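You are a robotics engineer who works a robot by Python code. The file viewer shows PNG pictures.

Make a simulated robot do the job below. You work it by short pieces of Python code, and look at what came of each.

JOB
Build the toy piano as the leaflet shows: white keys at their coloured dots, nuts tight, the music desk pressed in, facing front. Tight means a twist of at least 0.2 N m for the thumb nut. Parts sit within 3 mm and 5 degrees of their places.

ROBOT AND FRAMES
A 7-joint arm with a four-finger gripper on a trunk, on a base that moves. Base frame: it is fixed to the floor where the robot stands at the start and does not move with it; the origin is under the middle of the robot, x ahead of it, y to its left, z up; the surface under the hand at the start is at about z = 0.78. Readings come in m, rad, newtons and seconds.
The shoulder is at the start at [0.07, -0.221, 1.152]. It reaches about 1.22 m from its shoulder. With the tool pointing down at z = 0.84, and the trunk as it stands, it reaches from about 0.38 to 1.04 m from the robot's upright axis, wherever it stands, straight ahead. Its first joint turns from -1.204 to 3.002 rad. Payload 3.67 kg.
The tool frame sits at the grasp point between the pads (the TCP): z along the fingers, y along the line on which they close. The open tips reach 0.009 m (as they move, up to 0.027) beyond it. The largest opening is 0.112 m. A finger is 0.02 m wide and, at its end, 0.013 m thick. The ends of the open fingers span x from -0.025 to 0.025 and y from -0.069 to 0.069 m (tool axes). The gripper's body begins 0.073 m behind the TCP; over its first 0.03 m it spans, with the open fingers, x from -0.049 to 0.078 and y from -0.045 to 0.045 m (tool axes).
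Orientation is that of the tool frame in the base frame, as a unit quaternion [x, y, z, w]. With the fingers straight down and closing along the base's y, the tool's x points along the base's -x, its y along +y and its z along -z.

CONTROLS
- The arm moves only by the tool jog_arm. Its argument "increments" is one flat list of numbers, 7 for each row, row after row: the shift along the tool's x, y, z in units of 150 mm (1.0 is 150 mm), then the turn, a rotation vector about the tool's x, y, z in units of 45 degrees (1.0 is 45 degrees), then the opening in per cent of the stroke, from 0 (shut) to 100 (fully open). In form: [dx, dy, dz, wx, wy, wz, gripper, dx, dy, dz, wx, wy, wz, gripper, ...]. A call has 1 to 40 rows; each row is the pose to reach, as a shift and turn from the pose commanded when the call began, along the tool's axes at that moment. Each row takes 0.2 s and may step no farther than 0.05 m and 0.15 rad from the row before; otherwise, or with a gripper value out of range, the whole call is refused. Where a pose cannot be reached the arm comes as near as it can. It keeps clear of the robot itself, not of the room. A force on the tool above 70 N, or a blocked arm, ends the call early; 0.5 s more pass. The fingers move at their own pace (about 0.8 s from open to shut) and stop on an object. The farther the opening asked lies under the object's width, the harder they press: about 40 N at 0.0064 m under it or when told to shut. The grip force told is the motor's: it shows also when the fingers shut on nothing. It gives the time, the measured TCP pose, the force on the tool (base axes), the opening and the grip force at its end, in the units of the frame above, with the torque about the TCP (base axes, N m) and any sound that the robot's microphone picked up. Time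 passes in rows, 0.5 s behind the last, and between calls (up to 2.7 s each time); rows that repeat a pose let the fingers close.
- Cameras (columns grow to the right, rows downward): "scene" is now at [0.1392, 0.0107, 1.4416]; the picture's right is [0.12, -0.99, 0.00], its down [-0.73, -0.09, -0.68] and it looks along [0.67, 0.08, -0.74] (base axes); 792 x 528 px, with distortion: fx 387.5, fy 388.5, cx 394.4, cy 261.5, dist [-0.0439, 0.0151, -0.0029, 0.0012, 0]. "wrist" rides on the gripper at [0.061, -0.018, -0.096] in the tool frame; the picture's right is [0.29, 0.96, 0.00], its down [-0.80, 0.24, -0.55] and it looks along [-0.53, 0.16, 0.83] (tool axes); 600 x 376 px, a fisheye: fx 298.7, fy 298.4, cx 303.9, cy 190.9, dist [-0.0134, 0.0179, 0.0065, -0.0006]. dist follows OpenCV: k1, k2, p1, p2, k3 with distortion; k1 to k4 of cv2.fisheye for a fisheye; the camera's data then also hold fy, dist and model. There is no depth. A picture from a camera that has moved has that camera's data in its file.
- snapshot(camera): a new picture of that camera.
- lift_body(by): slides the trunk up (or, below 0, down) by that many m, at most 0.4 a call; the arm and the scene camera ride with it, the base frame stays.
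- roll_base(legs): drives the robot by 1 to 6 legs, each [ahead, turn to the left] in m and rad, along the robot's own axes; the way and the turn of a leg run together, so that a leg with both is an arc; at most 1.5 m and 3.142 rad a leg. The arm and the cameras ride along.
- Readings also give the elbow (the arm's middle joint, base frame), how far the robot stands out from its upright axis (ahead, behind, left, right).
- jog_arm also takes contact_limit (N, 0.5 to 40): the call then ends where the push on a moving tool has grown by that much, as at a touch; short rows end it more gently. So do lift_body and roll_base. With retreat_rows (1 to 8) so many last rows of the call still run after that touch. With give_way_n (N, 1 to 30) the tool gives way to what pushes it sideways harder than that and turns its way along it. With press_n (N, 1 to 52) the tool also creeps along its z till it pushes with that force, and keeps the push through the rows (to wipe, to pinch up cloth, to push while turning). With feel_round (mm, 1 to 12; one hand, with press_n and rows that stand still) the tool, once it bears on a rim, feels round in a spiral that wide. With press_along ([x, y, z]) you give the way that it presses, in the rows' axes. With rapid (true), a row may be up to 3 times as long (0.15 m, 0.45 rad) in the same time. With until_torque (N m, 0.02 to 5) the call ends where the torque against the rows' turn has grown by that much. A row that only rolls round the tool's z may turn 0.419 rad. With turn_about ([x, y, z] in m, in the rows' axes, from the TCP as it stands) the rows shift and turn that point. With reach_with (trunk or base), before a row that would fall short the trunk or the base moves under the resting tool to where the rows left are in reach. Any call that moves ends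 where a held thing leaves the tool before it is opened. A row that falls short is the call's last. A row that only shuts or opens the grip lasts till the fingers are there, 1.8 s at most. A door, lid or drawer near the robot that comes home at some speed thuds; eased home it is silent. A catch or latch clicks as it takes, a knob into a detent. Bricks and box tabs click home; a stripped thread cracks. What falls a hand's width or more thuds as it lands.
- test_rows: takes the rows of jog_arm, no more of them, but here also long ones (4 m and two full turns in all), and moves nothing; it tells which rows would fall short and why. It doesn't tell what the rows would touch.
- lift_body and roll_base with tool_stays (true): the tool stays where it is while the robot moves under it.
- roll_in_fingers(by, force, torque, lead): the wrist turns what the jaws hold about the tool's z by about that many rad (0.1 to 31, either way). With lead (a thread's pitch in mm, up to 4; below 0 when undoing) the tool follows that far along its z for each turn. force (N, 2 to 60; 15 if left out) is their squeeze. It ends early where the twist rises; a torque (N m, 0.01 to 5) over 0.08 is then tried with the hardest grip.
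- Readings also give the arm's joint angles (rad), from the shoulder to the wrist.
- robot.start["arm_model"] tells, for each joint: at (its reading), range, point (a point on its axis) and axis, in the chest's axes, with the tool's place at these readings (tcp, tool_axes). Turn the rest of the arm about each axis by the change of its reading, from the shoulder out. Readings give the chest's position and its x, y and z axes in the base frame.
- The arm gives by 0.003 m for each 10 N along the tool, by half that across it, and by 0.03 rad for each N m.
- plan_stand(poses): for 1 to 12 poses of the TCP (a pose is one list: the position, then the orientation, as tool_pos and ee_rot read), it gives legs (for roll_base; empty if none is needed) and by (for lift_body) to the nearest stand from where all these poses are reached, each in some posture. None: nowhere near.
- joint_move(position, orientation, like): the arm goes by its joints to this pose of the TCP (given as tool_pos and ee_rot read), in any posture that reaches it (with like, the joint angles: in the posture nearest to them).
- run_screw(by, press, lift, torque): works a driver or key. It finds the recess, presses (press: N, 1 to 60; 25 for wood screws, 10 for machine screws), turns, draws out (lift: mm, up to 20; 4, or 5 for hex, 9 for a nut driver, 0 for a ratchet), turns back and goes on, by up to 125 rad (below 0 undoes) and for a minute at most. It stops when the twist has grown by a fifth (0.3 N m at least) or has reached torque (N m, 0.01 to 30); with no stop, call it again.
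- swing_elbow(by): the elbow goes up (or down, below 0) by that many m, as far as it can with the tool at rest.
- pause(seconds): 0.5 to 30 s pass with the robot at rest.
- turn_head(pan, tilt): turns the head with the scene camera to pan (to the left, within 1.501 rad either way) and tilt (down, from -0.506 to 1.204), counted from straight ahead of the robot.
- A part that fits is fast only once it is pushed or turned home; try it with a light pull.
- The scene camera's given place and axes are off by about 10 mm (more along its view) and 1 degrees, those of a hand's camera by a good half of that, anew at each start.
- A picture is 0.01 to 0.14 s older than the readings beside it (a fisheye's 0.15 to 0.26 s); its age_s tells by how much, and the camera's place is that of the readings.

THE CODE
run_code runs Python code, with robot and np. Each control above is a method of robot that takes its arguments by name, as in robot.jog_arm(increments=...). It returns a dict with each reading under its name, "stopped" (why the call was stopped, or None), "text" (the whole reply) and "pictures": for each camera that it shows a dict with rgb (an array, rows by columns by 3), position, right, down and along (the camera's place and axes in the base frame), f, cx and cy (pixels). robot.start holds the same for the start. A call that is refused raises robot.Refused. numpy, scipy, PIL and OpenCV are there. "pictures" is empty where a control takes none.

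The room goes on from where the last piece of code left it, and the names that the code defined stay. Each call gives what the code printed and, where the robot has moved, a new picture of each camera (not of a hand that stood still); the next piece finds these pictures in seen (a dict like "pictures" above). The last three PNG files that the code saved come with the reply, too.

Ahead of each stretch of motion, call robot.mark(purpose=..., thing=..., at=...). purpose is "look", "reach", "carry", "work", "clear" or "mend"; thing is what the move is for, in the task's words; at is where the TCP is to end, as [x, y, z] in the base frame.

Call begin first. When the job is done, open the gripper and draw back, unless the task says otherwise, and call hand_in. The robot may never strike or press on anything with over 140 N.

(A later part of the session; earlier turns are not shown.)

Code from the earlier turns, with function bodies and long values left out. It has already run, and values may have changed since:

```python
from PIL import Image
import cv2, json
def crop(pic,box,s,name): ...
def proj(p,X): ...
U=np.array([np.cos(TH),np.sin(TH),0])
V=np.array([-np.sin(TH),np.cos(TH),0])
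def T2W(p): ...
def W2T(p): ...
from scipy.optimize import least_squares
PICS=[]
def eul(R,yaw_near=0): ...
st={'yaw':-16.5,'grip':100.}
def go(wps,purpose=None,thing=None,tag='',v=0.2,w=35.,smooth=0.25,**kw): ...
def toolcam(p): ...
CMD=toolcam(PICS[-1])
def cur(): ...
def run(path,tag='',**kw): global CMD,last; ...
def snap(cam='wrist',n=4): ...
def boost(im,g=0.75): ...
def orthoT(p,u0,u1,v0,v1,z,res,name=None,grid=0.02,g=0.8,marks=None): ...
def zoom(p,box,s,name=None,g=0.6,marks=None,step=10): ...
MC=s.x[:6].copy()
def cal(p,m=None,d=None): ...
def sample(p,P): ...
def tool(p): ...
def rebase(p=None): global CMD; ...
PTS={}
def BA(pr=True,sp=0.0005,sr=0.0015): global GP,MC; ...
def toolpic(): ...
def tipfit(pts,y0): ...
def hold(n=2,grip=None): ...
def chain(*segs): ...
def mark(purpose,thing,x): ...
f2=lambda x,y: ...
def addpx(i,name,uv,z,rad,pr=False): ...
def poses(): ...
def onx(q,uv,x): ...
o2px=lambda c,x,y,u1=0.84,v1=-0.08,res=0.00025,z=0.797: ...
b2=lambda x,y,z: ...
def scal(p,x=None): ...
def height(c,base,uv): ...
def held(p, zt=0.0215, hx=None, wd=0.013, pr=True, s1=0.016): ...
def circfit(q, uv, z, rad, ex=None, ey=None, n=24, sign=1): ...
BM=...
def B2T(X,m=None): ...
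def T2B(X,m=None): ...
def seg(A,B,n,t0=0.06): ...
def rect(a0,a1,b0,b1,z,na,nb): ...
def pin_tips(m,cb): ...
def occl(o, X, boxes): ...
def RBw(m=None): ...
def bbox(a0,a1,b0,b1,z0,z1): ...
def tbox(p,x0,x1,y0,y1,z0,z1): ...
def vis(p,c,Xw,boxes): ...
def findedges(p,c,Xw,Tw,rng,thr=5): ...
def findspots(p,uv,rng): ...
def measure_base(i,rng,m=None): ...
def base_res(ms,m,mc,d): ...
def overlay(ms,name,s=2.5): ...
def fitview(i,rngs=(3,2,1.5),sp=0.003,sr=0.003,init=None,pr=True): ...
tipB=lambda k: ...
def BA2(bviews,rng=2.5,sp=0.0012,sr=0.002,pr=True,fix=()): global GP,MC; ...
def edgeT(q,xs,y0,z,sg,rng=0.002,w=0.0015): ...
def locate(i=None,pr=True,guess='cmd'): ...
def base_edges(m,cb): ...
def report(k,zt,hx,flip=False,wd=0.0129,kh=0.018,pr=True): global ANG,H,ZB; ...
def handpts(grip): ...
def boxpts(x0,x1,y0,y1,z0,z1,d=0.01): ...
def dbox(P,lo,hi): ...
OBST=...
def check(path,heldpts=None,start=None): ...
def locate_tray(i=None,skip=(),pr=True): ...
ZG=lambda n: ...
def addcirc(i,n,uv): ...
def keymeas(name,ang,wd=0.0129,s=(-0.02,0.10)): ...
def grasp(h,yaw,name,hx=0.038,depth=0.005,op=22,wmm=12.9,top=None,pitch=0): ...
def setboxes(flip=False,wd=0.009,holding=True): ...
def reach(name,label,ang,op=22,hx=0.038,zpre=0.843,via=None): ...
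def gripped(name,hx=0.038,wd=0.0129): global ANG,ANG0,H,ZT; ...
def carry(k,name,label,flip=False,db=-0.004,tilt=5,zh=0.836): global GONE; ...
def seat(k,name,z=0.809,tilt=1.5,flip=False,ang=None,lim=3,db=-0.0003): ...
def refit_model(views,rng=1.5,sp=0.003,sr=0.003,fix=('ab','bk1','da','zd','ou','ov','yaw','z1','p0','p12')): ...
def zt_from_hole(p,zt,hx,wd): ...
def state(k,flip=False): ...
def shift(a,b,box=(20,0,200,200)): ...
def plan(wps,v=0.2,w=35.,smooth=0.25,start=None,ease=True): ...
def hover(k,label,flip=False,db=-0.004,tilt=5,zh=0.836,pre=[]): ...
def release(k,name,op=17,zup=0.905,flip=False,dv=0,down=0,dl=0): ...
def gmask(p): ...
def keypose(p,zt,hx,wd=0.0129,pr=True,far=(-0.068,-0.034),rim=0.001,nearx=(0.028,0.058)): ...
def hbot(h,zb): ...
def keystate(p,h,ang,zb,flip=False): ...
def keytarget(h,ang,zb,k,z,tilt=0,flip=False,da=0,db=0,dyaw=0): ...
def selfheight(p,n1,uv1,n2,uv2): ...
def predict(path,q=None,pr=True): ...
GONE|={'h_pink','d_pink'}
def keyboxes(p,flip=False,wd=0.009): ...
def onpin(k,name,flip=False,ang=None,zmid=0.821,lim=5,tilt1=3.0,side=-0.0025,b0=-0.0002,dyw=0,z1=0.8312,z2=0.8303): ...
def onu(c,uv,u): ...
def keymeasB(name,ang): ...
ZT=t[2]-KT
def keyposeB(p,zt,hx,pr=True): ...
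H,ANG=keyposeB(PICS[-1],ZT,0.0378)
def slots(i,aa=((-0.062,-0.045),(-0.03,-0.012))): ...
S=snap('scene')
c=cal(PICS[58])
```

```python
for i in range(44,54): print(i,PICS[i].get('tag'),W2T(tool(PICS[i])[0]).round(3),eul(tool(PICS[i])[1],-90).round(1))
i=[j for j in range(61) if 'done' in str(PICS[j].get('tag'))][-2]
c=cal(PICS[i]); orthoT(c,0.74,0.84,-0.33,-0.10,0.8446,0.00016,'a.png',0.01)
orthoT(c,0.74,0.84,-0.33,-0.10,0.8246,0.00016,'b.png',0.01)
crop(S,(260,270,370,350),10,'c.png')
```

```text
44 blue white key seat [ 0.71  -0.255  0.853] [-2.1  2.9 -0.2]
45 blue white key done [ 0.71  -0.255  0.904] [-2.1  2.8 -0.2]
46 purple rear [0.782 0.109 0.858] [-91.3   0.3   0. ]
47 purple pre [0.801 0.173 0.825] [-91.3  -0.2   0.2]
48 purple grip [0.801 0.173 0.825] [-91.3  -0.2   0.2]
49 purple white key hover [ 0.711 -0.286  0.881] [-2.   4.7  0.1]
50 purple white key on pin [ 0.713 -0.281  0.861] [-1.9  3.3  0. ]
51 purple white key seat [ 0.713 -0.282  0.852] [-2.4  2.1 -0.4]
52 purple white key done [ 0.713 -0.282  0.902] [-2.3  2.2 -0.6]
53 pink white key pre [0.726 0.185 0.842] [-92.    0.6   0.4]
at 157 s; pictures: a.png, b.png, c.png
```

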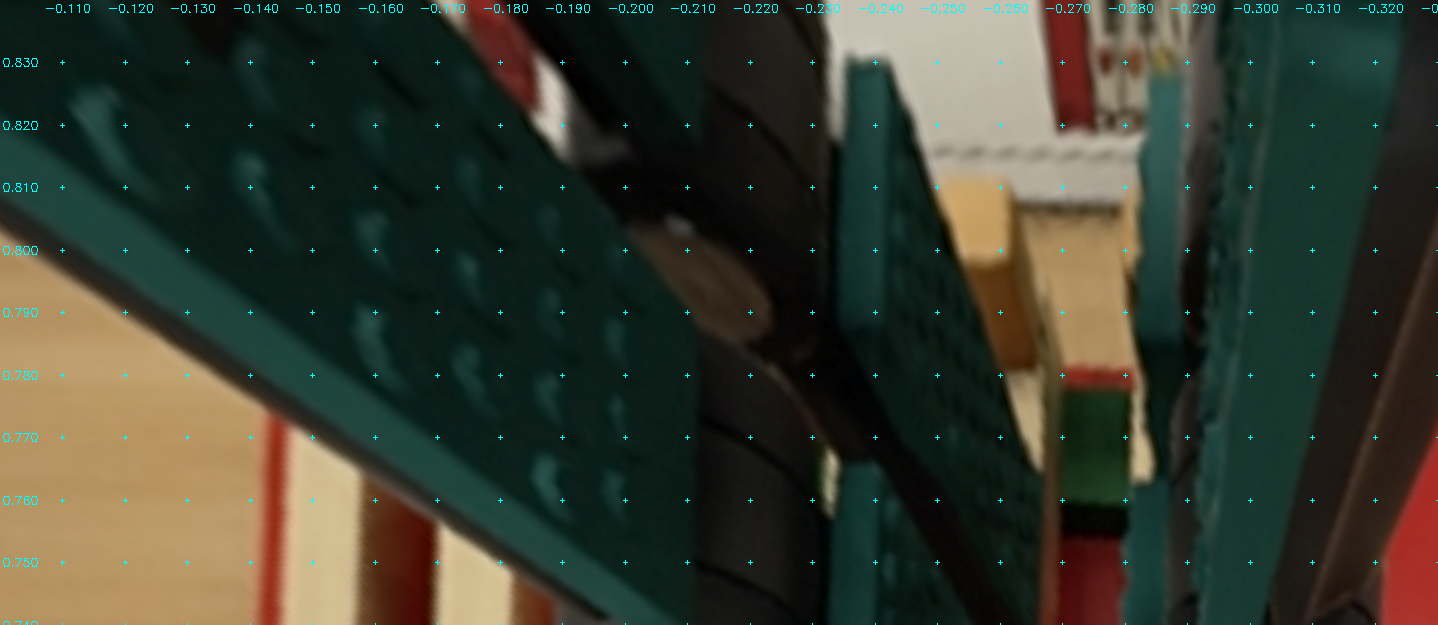

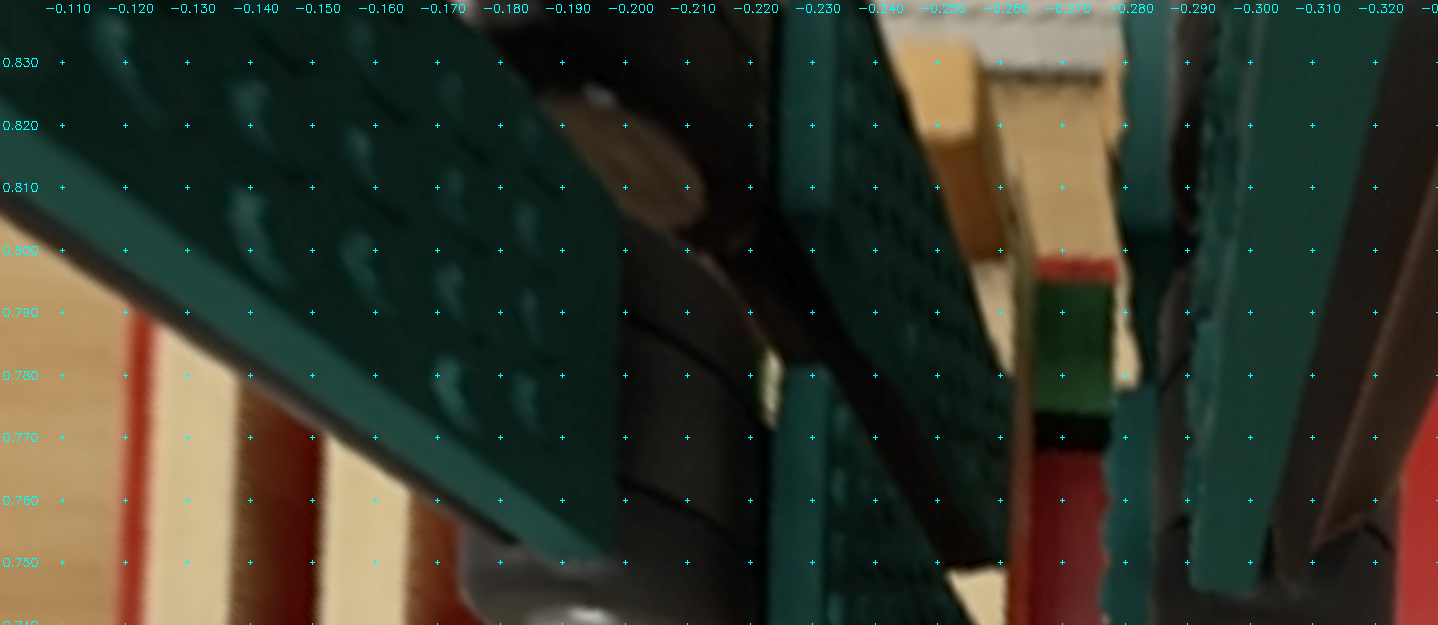

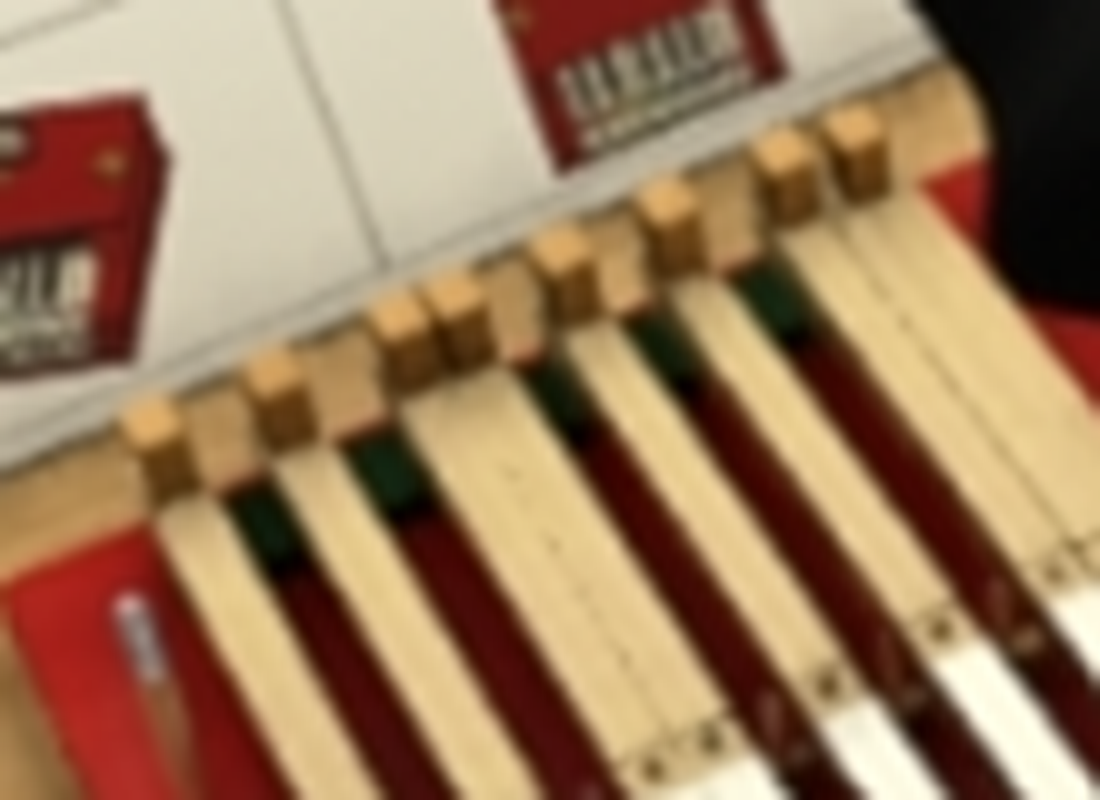

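```python
WD=0.0124; ZB=ZT+0.018
BPTS=np.vstack([boxpts(-0.03,0.178,-0.0062,0.0062,0.0286,0.047),boxpts(0.11,0.14,-0.005,0.005,0.008,0.03)])
def reportB(k):
    global H,ANG,ZB
    p=PICS[-1]; setboxes(True,WD/2+0.0025); ms=locate(); H,ANG=keyposeB(p,ZT,H[0]); ZB=ZT+0.018
    Hb,ya,pi_=keystate(p,H,ANG,ZB,True); print('>> hole off pin mm',((Hb[:2]-[0,BM['p%d'%k]])*1e3).round(2),'z %.4f yaw %.2f pitch %.2f'%(Hb[2],ya,pi_),' nose off %.2f tail off %.2f'%((Hb[1]-BM['p%d'%k]-0.066*np.radians(ya))*1e3,(Hb[1]-BM['p%d'%k]+0.139*np.radians(ya))*1e3))
    return ms
rebase(); x=cur(); k=1
tg=keytarget(H,ANG,ZB,k,0.838,tilt=4,flip=True,db=0.0005); print(tg)
pth=plan([[x[0],x[1],0.875,x[3],0,0,None,0.12],[0.70,0.09,0.945,-118,0,0,None],[0.655,-0.07,0.955,-162,0,0,None],[tg[0],tg[1],0.93,tg[3],0.5*tg[4],0,None],tg+[None,0.08]],v=0.2,w=38)
check(pth,BPTS); predict(pth); print(pth.round(3))
```

```text
[np.float64(0.6378117902355303), np.float64(-0.1382536335062179), np.float64(0.8818611672570152), np.float64(-182.20255768306518), np.float64(-4.125639635028556), 0]
rows 20 clearance mm: {'held-rodL': (6, 14.5)}
elbow end [ 0.502 -0.184  1.569] min v -0.245 max u 0.637 q end [ 2.58  0.12 -0.07  2.38  2.55  0.14  0.75] limit margin [0.28 0.52 1.99 0.13 0.3  1.27 2.25]
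[[   0.763    0.158    0.838  -91.427   -0.104   -0.012    1.783]
 [   0.763    0.158    0.859  -91.52    -0.046   -0.005    1.783]
 [   0.757    0.151    0.881  -94.282   -0.005   -0.001    1.783]
 [   0.74     0.133    0.9   -101.073    0.       0.       1.783]
 [   0.723    0.115    0.92  -108.393    0.       0.       1.783]
 [   0.706    0.095    0.938 -115.713    0.       0.       1.783]
 [   0.695    0.072    0.946 -123.033    0.       0.       1.783]
 [   0.687    0.045    0.948 -130.353    0.       0.       1.783]
 [   0.68     0.018    0.949 -137.673    0.       0.       1.783]
 [   0.672   -0.008    0.951 -144.993    0.       0.       1.783]
 [   0.665   -0.035    0.953 -152.313    0.       0.       1.783]
 [   0.658   -0.061    0.954 -159.631   -0.053    0.       1.783]
 [   0.651   -0.087    0.949 -166.927   -0.513    0.       1.783]
 [   0.645   -0.111    0.94  -174.209   -1.247    0.       1.783]
 [   0.639   -0.132    0.93  -180.416   -1.978    0.       1.783]
 [   0.638   -0.138    0.916 -182.186   -2.659    0.       1.783]
 [   0.638   -0.138    0.901 -182.203   -3.319    0.       1.783]
 [   0.638   -0.138    0.887 -182.203   -3.913    0.       1.783]
 [   0.638   -0.138    0.882 -182.203   -4.111    0.       1.783]
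 [   0.638   -0.138    0.882 -182.203   -4.126    0.       1.783]]
at 157 s; pictures: none, as the robot has not moved
```

```python
pth=plan([[x[0],x[1],0.875,x[3],0,0,None,0.12],[0.70,0.09,0.95,-118,0,0,None],[0.655,-0.07,0.965,-164,0,0,None],[tg[0],tg[1],0.945,tg[3],0.5*tg[4],0,None],tg+[None,0.09]],v=0.2,w=38)
check(pth,BPTS); predict(pth)
GONE|={'h_b1'}
mark('carry','black key',pth[-1]); run(pth,'b1 hover'); ms=reportB(1); overlay(ms,'a.png')
```

```text
rows 20 clearance mm: {'held-rodL': (19, 14.2)}
elbow end [ 0.502 -0.185  1.569] min v -0.250 max u 0.636 q end [ 2.58  0.12 -0.07  2.38  2.55  0.14  0.76] limit margin [0.25 0.52 1.99 0.13 0.3  1.27 2.25]
stopped: None | t 161.0 | T [ 0.6389 -0.1376  0.8831] | F [-1.1, 0.1, 0.0] M [0.04, -0.1, -0.06] | w 0.0108 39.8
  q [2.578, 0.161, -0.049, 2.377, 2.368, 0.173, 0.92] elbowT [ 0.506 -0.203  1.567] []
  # 61 cam-derived T [ 0.6381 -0.1368  0.8806] [-182.04   -3.56   -0.02] | minus cmd mm [ 0.3  1.4 -1.3] read-cmd [1.1 0.6 1.2]
located: inliers 19/22 tips 4 mad 0.20 true [ 0.6392 -0.1373  0.8802] [-181.7    -3.54    0.03] d [ 1.1 -0.5 -0.4] [0.05 0.02 0.34] true-cmd [ 1.4  0.9 -1.6]
hole [37.68  0.09 28.68] r 2.45 edge 6.21 edge yaw -0.06
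>> hole off pin mm [1.01 1.81] z 0.8360 yaw 0.50 pitch 3.41  nose off 1.22 tail off 3.03
at 161 s; pictures: scene, wrist, a.png
```

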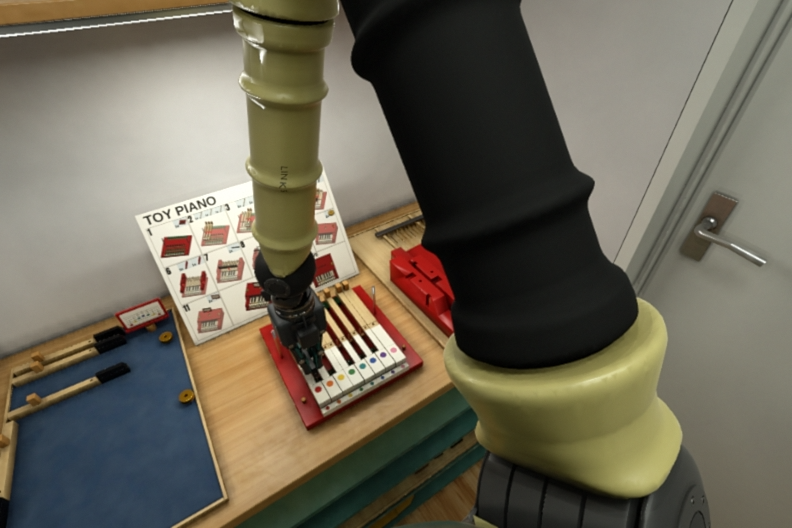

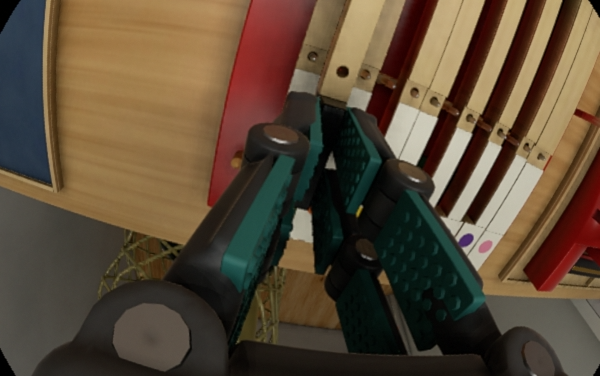

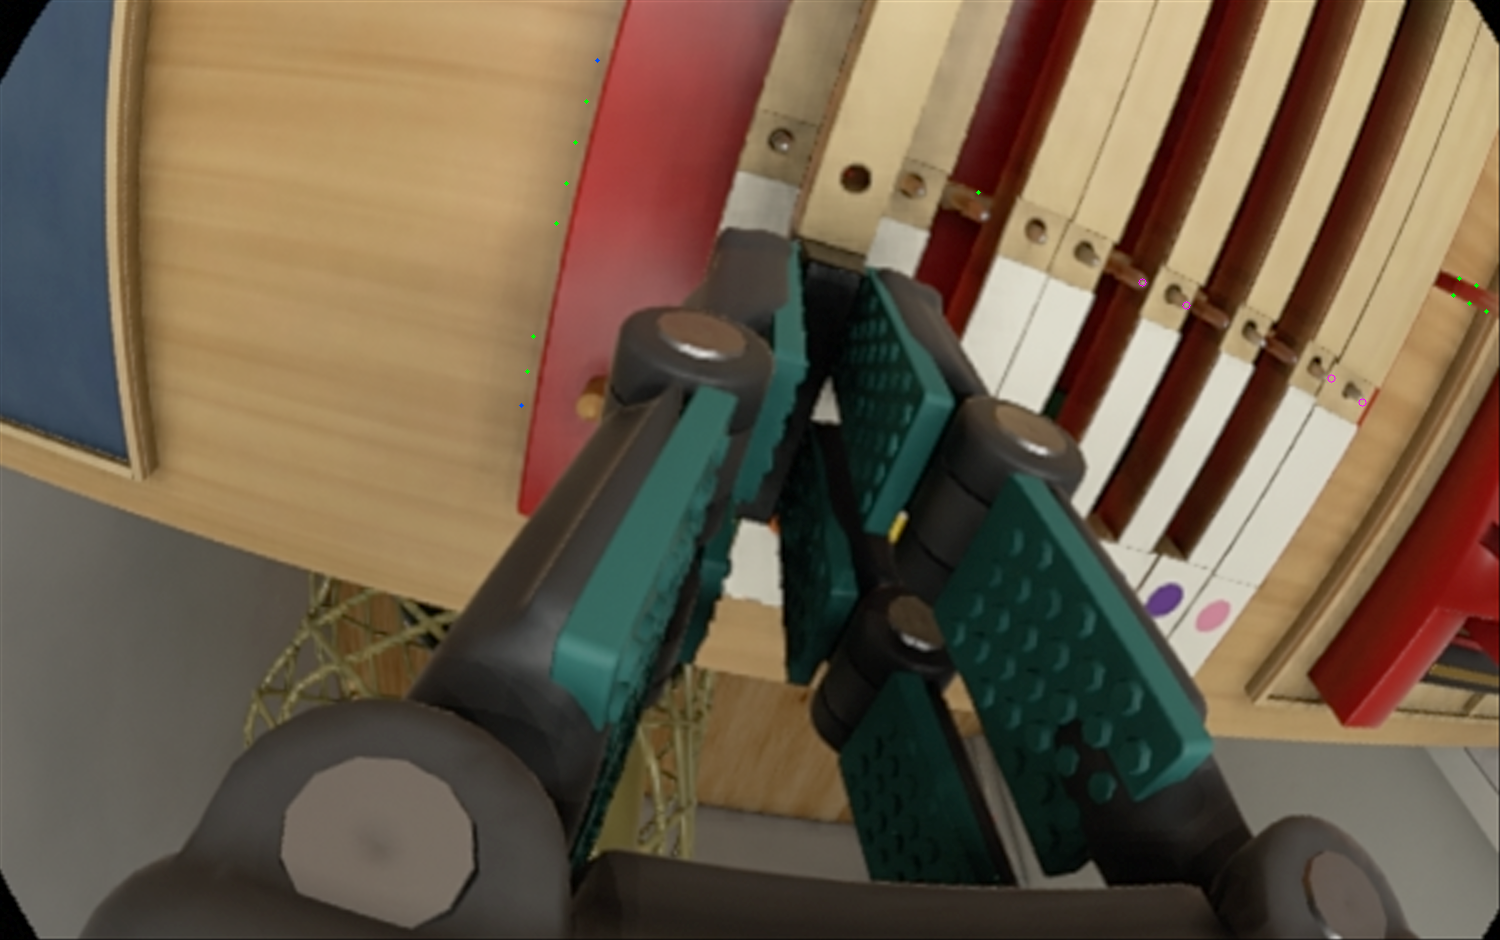

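```python
p=PICS[61]; c=cal(p)
tips=proj(c,T2W(B2T([[0,BM['p%d'%k],BM['zp']] for k in range(13)])))
rim=proj(c,T2W(B2T([[0,BM['p%d'%k],0.8236] for k in range(13)])))
zoom(p,(290,30,430,120),10,'a.png',0.8,np.vstack([tips,rim]),10)
zoom(p,(420,80,570,180),10,'b.png',0.8,np.vstack([tips,rim]),10)
p=PICS[58]; c=cal(p)
tips=proj(c,T2W(B2T([[0,BM['p%d'%k],BM['zp']] for k in range(13)]))); print(tips.round(1))
zoom(p,(30,0,330,120),5,'c.png',0.8,tips,10)
```

```text
[[ 76.6  12.6]
 [ 92.5  13.7]
 [109.5  15.1]
 [127.7  16.8]
 [147.   19. ]
 [166.8  21.6]
 [187.2  24.7]
 [208.4  28.4]
 [230.4  32.7]
 [252.9  37.6]
 [275.7  43.1]
 [298.7  49.2]
 [329.7  58.4]]
at 161 s; pictures: a.png, b.png, c.png
```

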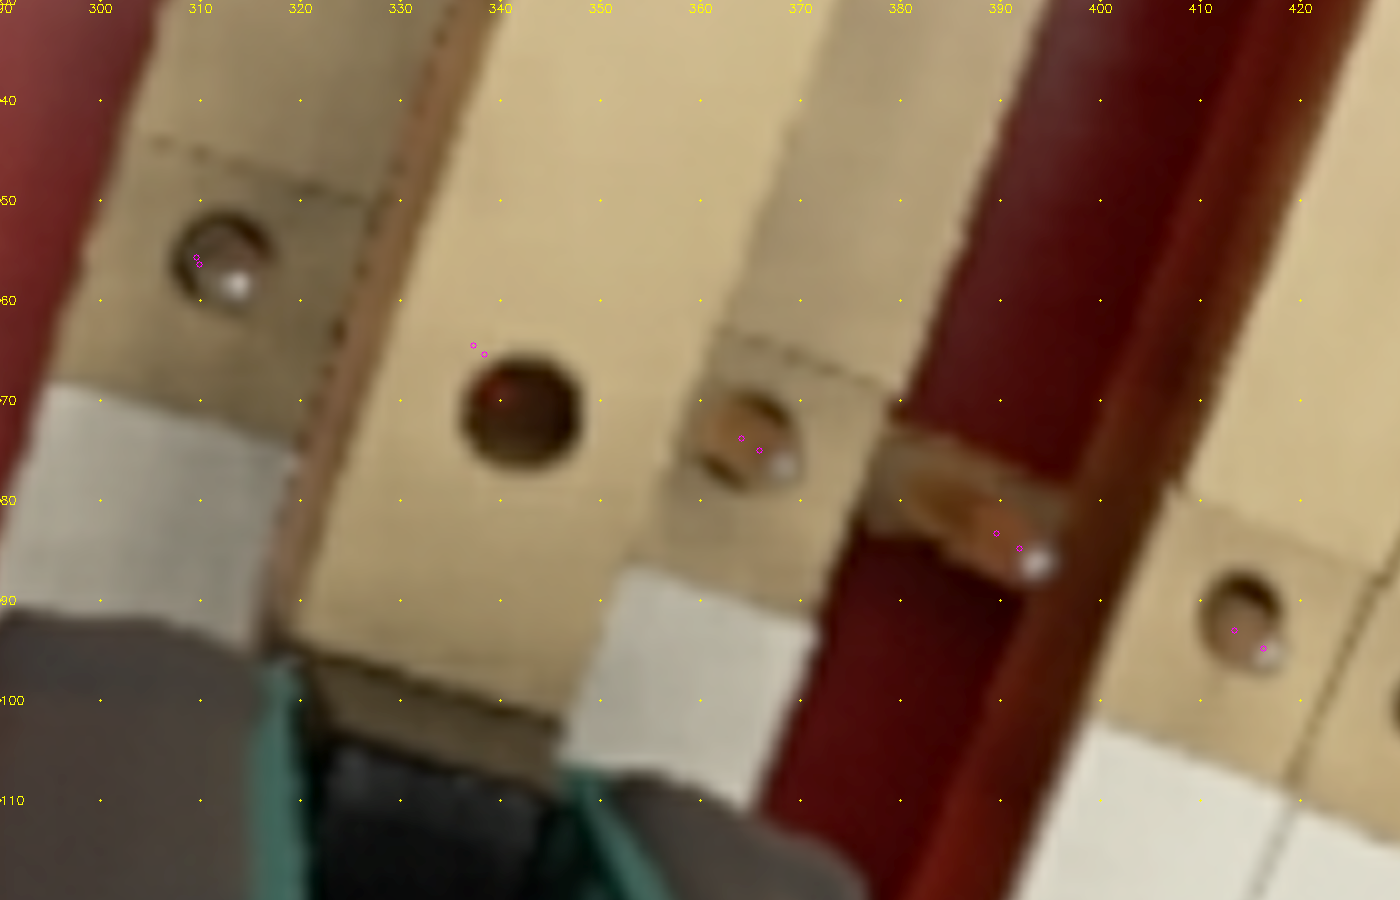

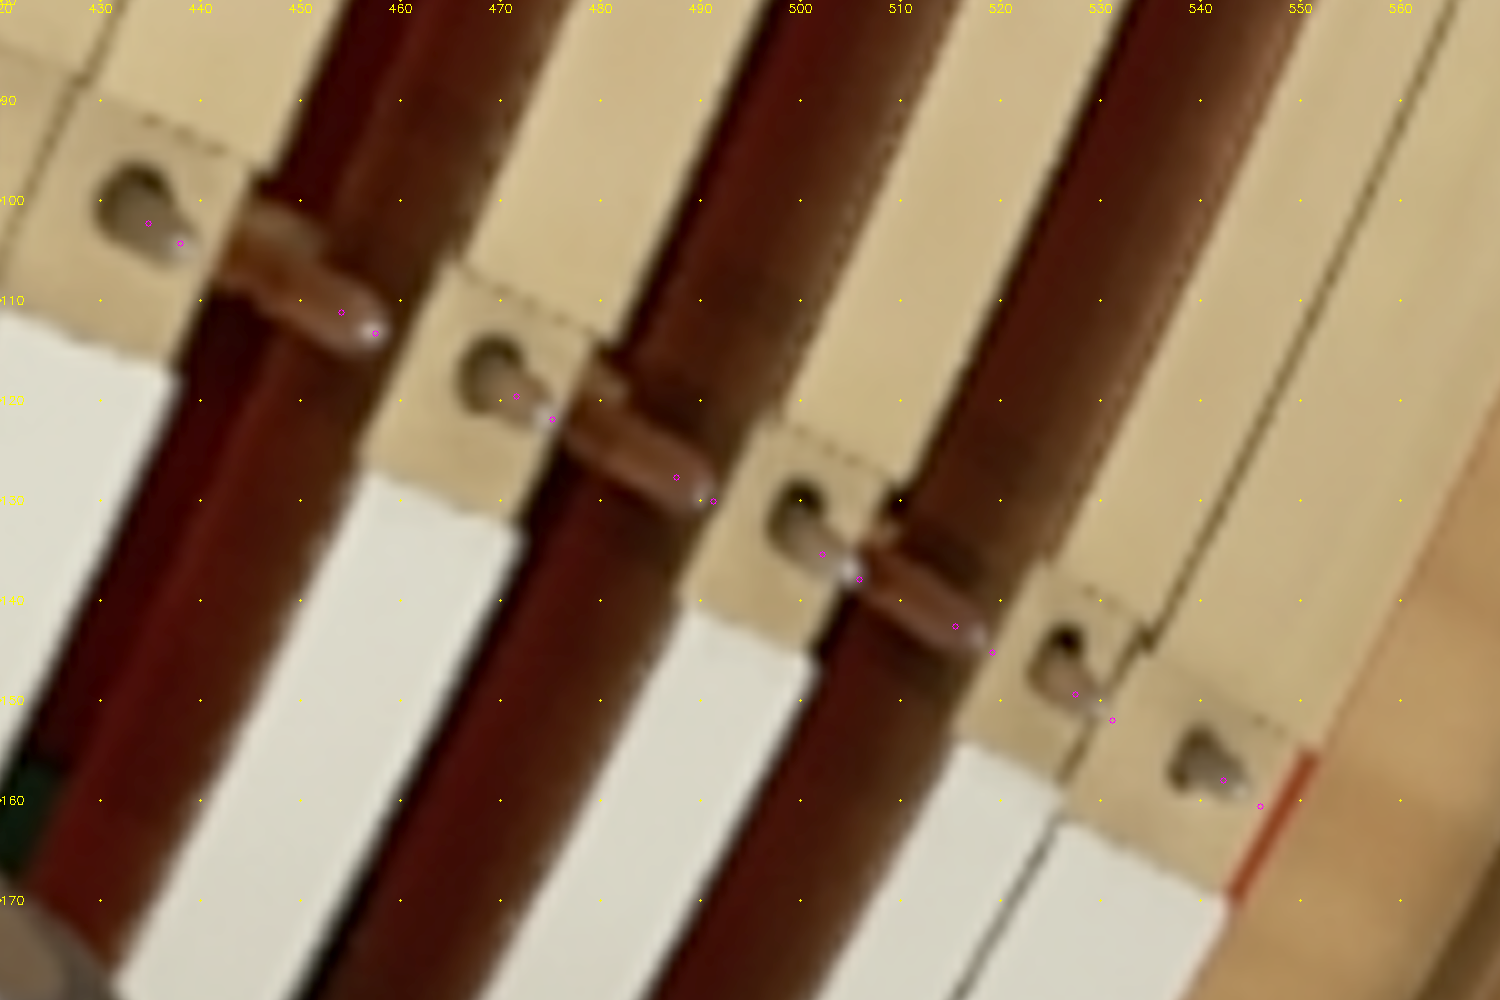

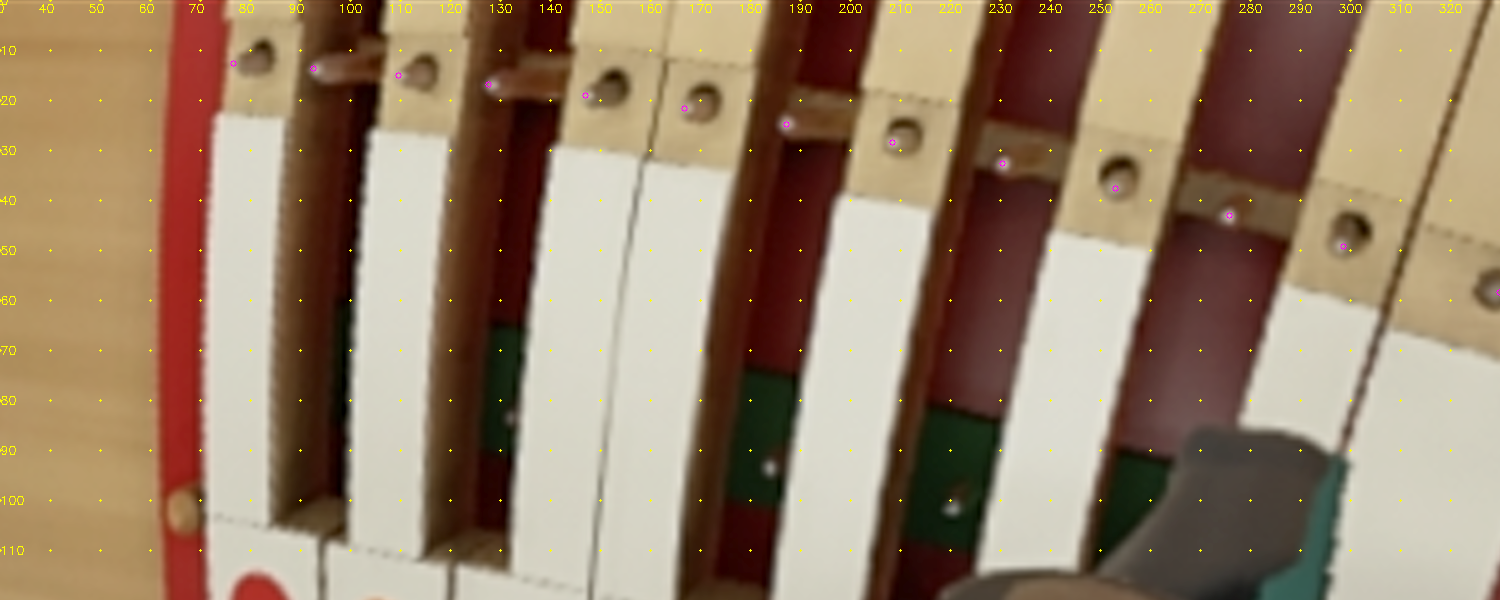

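```python
from scipy.ndimage import map_coordinates
def tipresp(p):
    im=p['rgb'].astype(np.float32); s=im[...,2]-0.55*im[...,0]
    return cv2.GaussianBlur(s,(0,0),0.8)-cv2.GaussianBlur(s,(0,0),2.2)
def locate2(i=None,skip=(),pr=True,sp=0.003,sr=0.003,dbg=None,boxes=None):
    i=len(PICS)-1 if i is None else i; p=PICS[i]; t,R=toolcam(p); d0=np.zeros(6)
    if p.get('cmd') is not None: d0[:3]=0.5*(p['cmd'][0]-t)
    r_=tipresp(p); c=cal(p,MC,d0); cb=T2B(W2T(c['position'])); Tp=T2W(B2T(pin_tips(BM,cb)))
    ok=vis(p,c,Tp,[] if boxes is None else boxes); ok[list(skip)]=False; X=Tp[ok]; ks=np.where(ok)[0]; best=[]
    g=np.arange(-0.004,0.0041,0.0004)
    for dz in np.arange(-0.004,0.0041,0.001):
        for yw in np.radians([-0.4,0,0.4]):
            d=d0.copy(); d[2]+=dz; d[5]=yw; cc=cal(p,MC,d)
            O=(g[:,None,None]*U+g[None,:,None]*V).reshape(-1,3)
            uv=proj(cc,(X[None]-O[:,None]).reshape(-1,3)); s=np.clip(map_coordinates(r_,[uv[:,1],uv[:,0]],order=1),-4,10).reshape(len(O),-1).sum(1)
            j=s.argmax(); d[:3]+=O[j]; best.append((s[j],d))
    p['d']=max(best,key=lambda b:b[0])[1]
    for it in range(2):
        uv=proj(cal(p),X); Q=[];K=[]
        for k_,q in zip(ks,uv):
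            gg=np.arange(-1.8,1.81,0.1); A=map_coordinates(r_,np.meshgrid(q[1]+gg,q[0]+gg,indexing='ij'),order=3); j=np.unravel_index(A.argmax(),A.shape)
            if A[j]>3 and 0<j[0]<len(gg)-1 and 0<j[1]<len(gg)-1: Q.append(q+[gg[j[1]],gg[j[0]]]); K.append(k_)
        ms=measure_base(i,2.0); ms['ti']=np.array(K,int); ms['tq']=np.array(Q).reshape(-1,2)
        s=least_squares(lambda d:np.r_[base_res(ms,BM,MC,d)/0.3,d[:3]/sp,d[3:]/sr],p['d'],x_scale=1e-3,loss='soft_l1'); p['d']=s.x
    r=base_res(ms,BM,MC,p['d']); t,R=tool(p)
    if pr: print('located2: edges %d tips'%len(ms['idx']),K,'mad %.2f'%np.median(np.abs(r)),'tip res',np.linalg.norm(r[len(ms['idx']):].reshape(-1,2),axis=1).round(1),'\n  true',W2T(t),eul(R,st['yaw']).round(2),'d',(W2T(p['d'][:3])*1e3).round(1),np.degrees(W2T(p['d'][3:])).round(2),'true-cmd',(W2T(t-CMD[0])*1e3).round(1))
    return ms
def reportB(k):
    global H,ANG,ZB
    p=PICS[-1]; setboxes(True,WD/2+0.0025); ms=locate2(skip=(k,)); H,ANG=keyposeB(p,ZT,H[0]); ZB=ZT+0.018
    Hb,ya,pi_=keystate(p,H,ANG,ZB,True); print('>> hole off pin mm',((Hb[:2]-[0,BM['p%d'%k]])*1e3).round(2),'z %.4f yaw %.2f pitch %.2f'%(Hb[2],ya,pi_),' nose off %.2f tail off %.2f'%((Hb[1]-BM['p%d'%k]-0.066*np.radians(ya))*1e3,(Hb[1]-BM['p%d'%k]+0.139*np.radians(ya))*1e3))
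    return ms
ms=reportB(1); overlay(ms,'a.png')
```

```text
located2: edges 16 tips [np.int64(0), np.int64(2), np.int64(3), np.int64(4), np.int64(5), np.int64(6), np.int64(7), np.int64(8), np.int64(9), np.int64(10), np.int64(11), np.int64(12)] mad 0.17 tip res [0.2 0.2 0.3 0.3 0.7 0.4 0.  0.6 0.2 0.5 0.4 0.6] 
  true [ 0.6399 -0.1348  0.883 ] [-181.99   -3.63   -0.04] d [1.8 2.  2.4] [-0.02 -0.07  0.05] true-cmd [2.1 3.4 1.1]
hole [37.68  0.1  28.68] r 2.45 edge 6.21 edge yaw -0.06
>> hole off pin mm [1.66 4.06] z 0.8387 yaw 0.21 pitch 3.50  nose off 3.82 tail off 4.58
at 161 s; pictures: a.png
```

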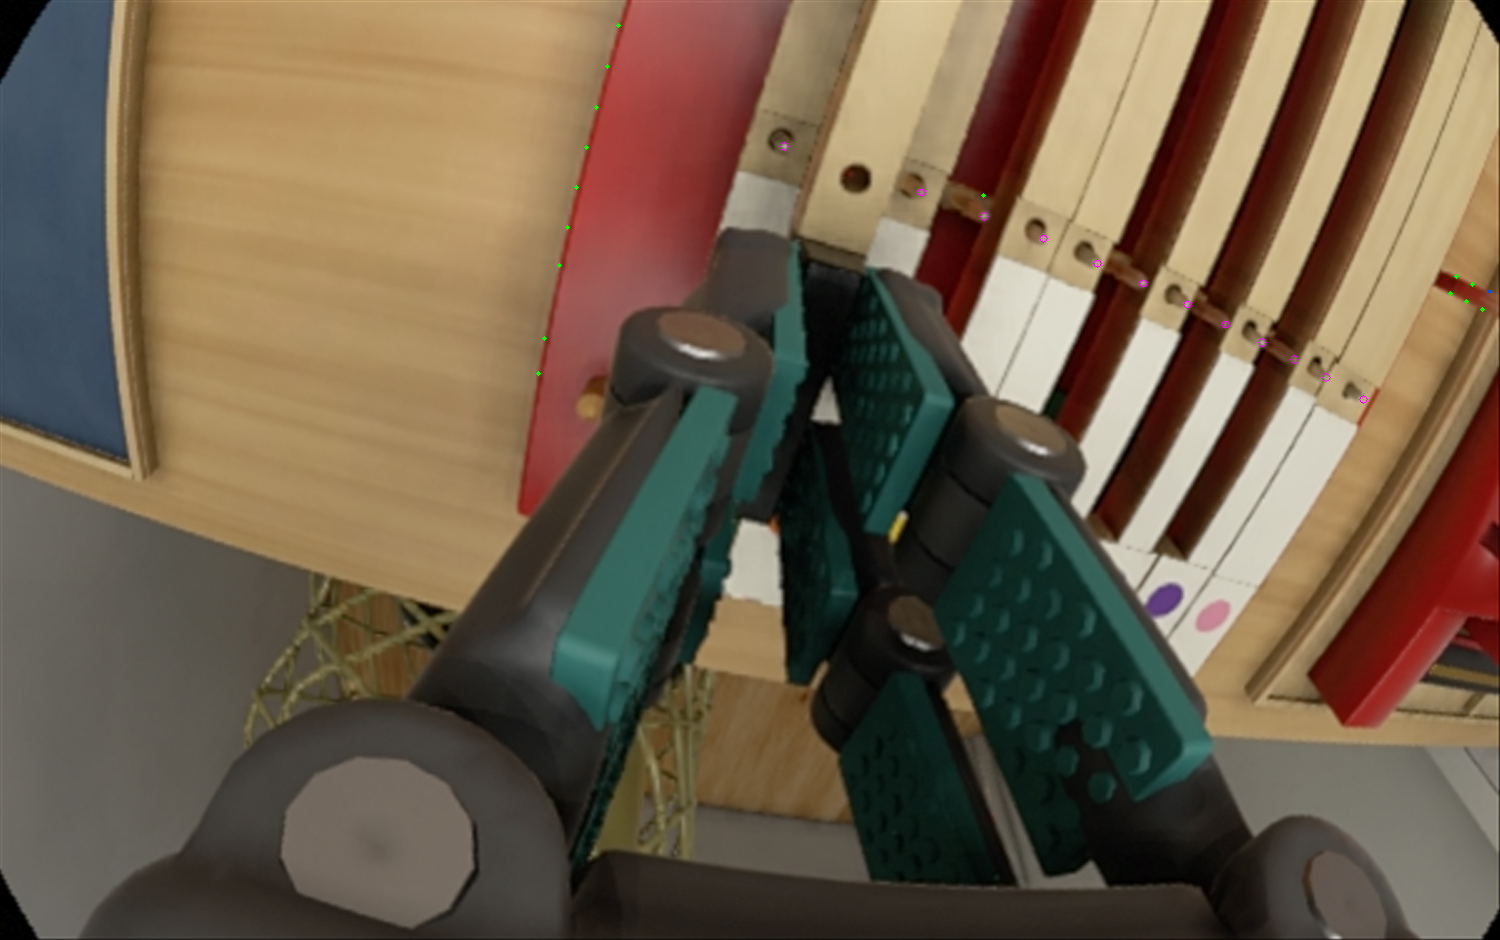

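```python
def onpinB(k,zmid=0.820,lim=5,t0=2.5,t1=2.0,b0=0.0003,dyw=0):
    rebase(); x=cur()
    Hb,ya,pi_=keystate(PICS[-1],H,ANG,ZB,True); ea,eb=Hb[0],Hb[1]-BM['p%d'%k]
    da,db=np.clip(0.05*ea,-3e-4,3e-4),b0+np.clip(0.05*eb,-3e-4,3e-4); dy=0.3*ya+dyw
    w1=keytarget(H,ANG,ZB,k,min(0.8325,Hb[2]),t0,True,da,db,dy); w2=keytarget(H,ANG,ZB,k,0.8300,t0,True,da,db,dy); w3=keytarget(H,ANG,ZB,k,zmid,t1,True,da,db,dy)
    for w_ in(w1,w2,w3): w_[5]=x[5]*0.5
    go([w1+[None],w2+[None,0.012],w3+[None]],'carry','black key onto its pin',tag='black on pin',v=0.02,smooth=0.08,contact_limit=lim)
    return reportB(k)
ms=onpinB(1); zoom(PICS[-1],(260,0,440,130),7,'a.png',0.8,None,0)
```

```text
stopped: None | t 162.9 | T [ 0.6396 -0.1411  0.8662] | F [1.5, -1.2, 2.1] M [0.02, -0.26, -0.02] | w 0.0117 39.8
  q [2.536, 0.157, -0.059, 2.368, 2.36, 0.145, 0.925] elbowT [ 0.522 -0.197  1.551] []
  # 62 cam-derived T [ 0.6372 -0.1401  0.8648] [-182.16   -3.04    0.11] | minus cmd mm [-2.1 -1.8 -0.4] read-cmd [ 0.2 -2.7  0.9]
located2: edges 11 tips [np.int64(0), np.int64(2), np.int64(3), np.int64(4), np.int64(5), np.int64(6), np.int64(7), np.int64(8), np.int64(9), np.int64(10), np.int64(11), np.int64(12)] mad 0.10 tip res [0.2 0.1 0.2 0.2 0.4 0.1 0.3 0.2 0.2 0.2 0.1 0.3] 
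  true [ 0.6404 -0.138   0.8651] [-182.13   -2.99   -0.08] d [3.1 2.1 0.2] [-0.19  0.05  0.02] true-cmd [ 1.   0.3 -0.2]
hole [37.44  0.71 28.68] r 2.48 edge 6.97 edge yaw 0.72
>> hole off pin mm [1.53 0.17] z 0.8204 yaw 0.07 pitch 2.87  nose off 0.08 tail off 0.35
at 163 s; pictures: scene, wrist, a.png
```

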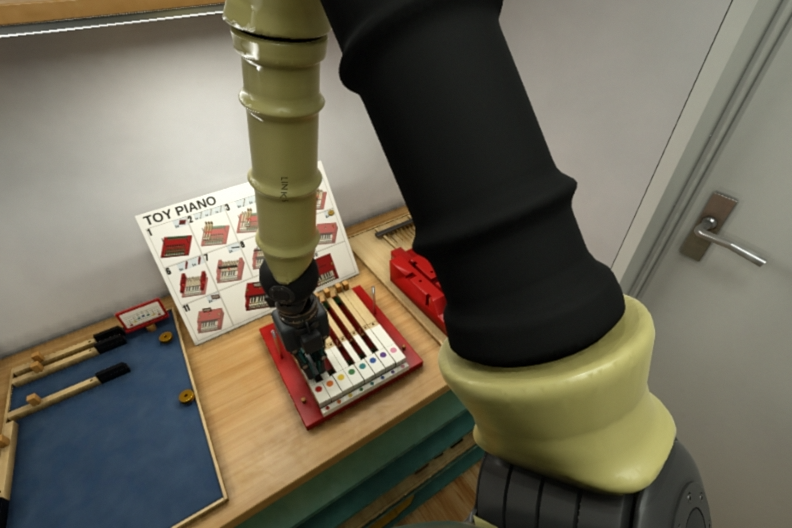

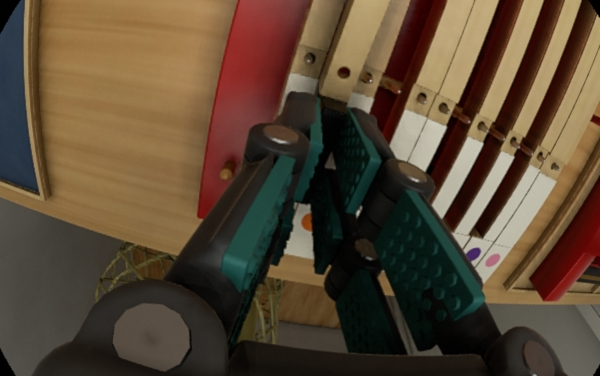

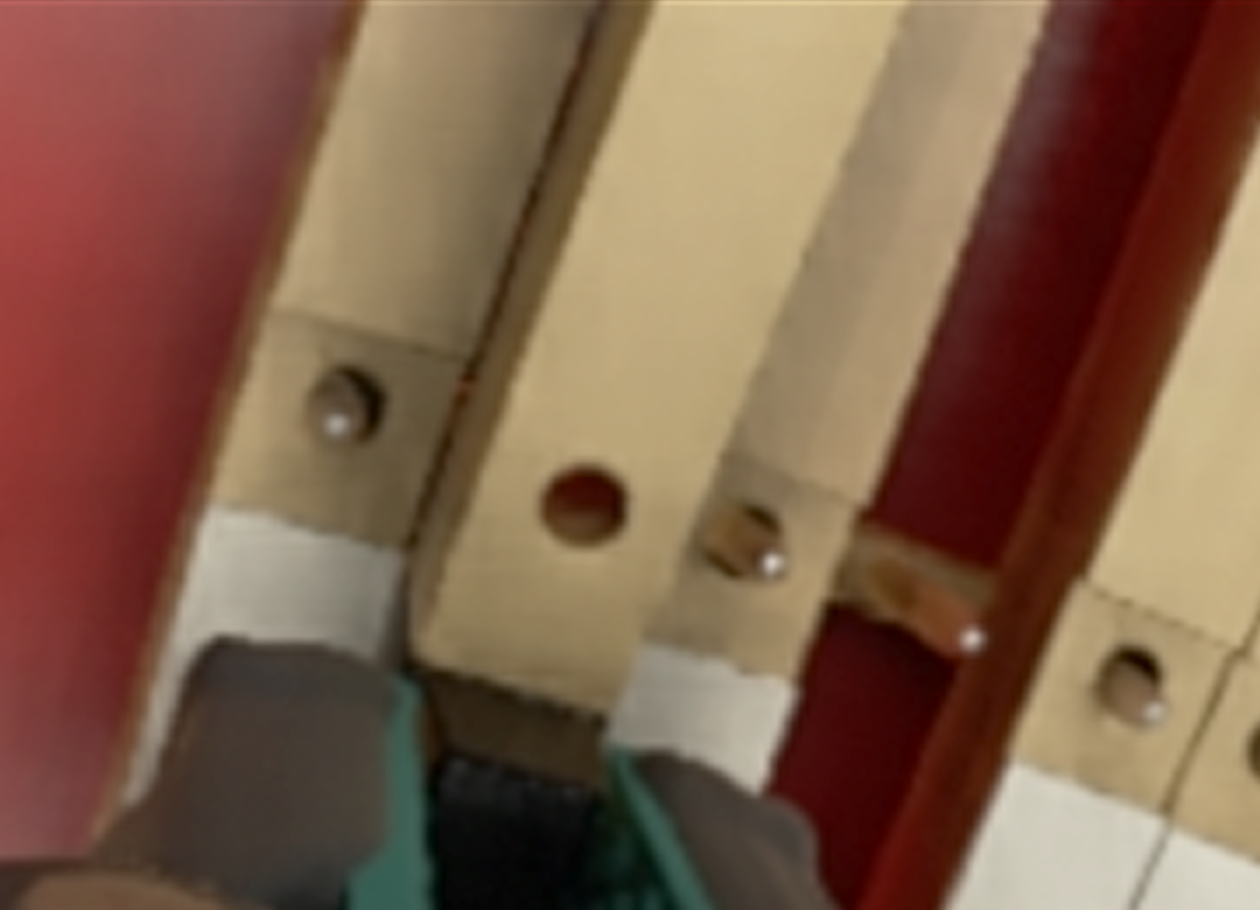

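```python
for i in (61,62):
    q=held(PICS[i]); xs=np.linspace(0.030,0.064,9)
    A=edgeT(q,xs,0.0066,ZT,1,0.0015); C=edgeT(q,xs,-0.0058,ZT,-1,0.0012); D=edgeT(q,xs,-0.0085,ZT,-1,0.0012)
    print(i,'\n +',(A[:,1]*1e3).round(2),'\n -',(C[:,1]*1e3).round(2),'\n side',(D[:,1]*1e3).round(2))
def ortool(p,x0,x1,y0,y1,z,res,g=0.8):
    q=held(p); X,Y=np.meshgrid(np.arange(x1,x0,-res),np.arange(y0,y1,res),indexing='ij'); return np.ascontiguousarray(boost(np.clip(sample(q,np.stack([X,Y,np.full_like(X,z)],-1)),0,255).astype(np.uint8),g))
a=ortool(PICS[61],-0.06,0.07,-0.025,0.025,ZT,0.0001,0.6); b=ortool(PICS[62],-0.06,0.07,-0.025,0.025,ZT,0.0001,0.6)
Image.fromarray(np.hstack([a,b])).save('a.png')
S=snap('scene'); crop(S,(270,280,380,420),8,'b.png')
print(robot.snapshot(camera='wrist')['text'][:600])
```

```text
61 
 + [6.2  5.9  6.25 6.15 6.2  6.15 6.2  6.1  6.15] 
 - [-5.85 -5.95 -5.9  -5.95 -5.95 -5.85 -5.9  -5.9  -5.85] 
 side [-7.95 -8.1  -7.55 -8.25 -8.15 -8.1  -8.15 -8.05 -7.5 ]
62 
 + [6.65 6.9  6.9  7.   7.1  7.25 7.45 7.65 7.85] 
 - [-5.6  -5.55 -5.5  -5.4  -5.35 -5.2  -5.2  -5.05 -4.95] 
 side [-8.15 -8.4  -8.4  -8.3  -8.1  -8.1  -8.05 -8.05 -8.05]
taken
at 163 s; pictures: a.png, b.png
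```

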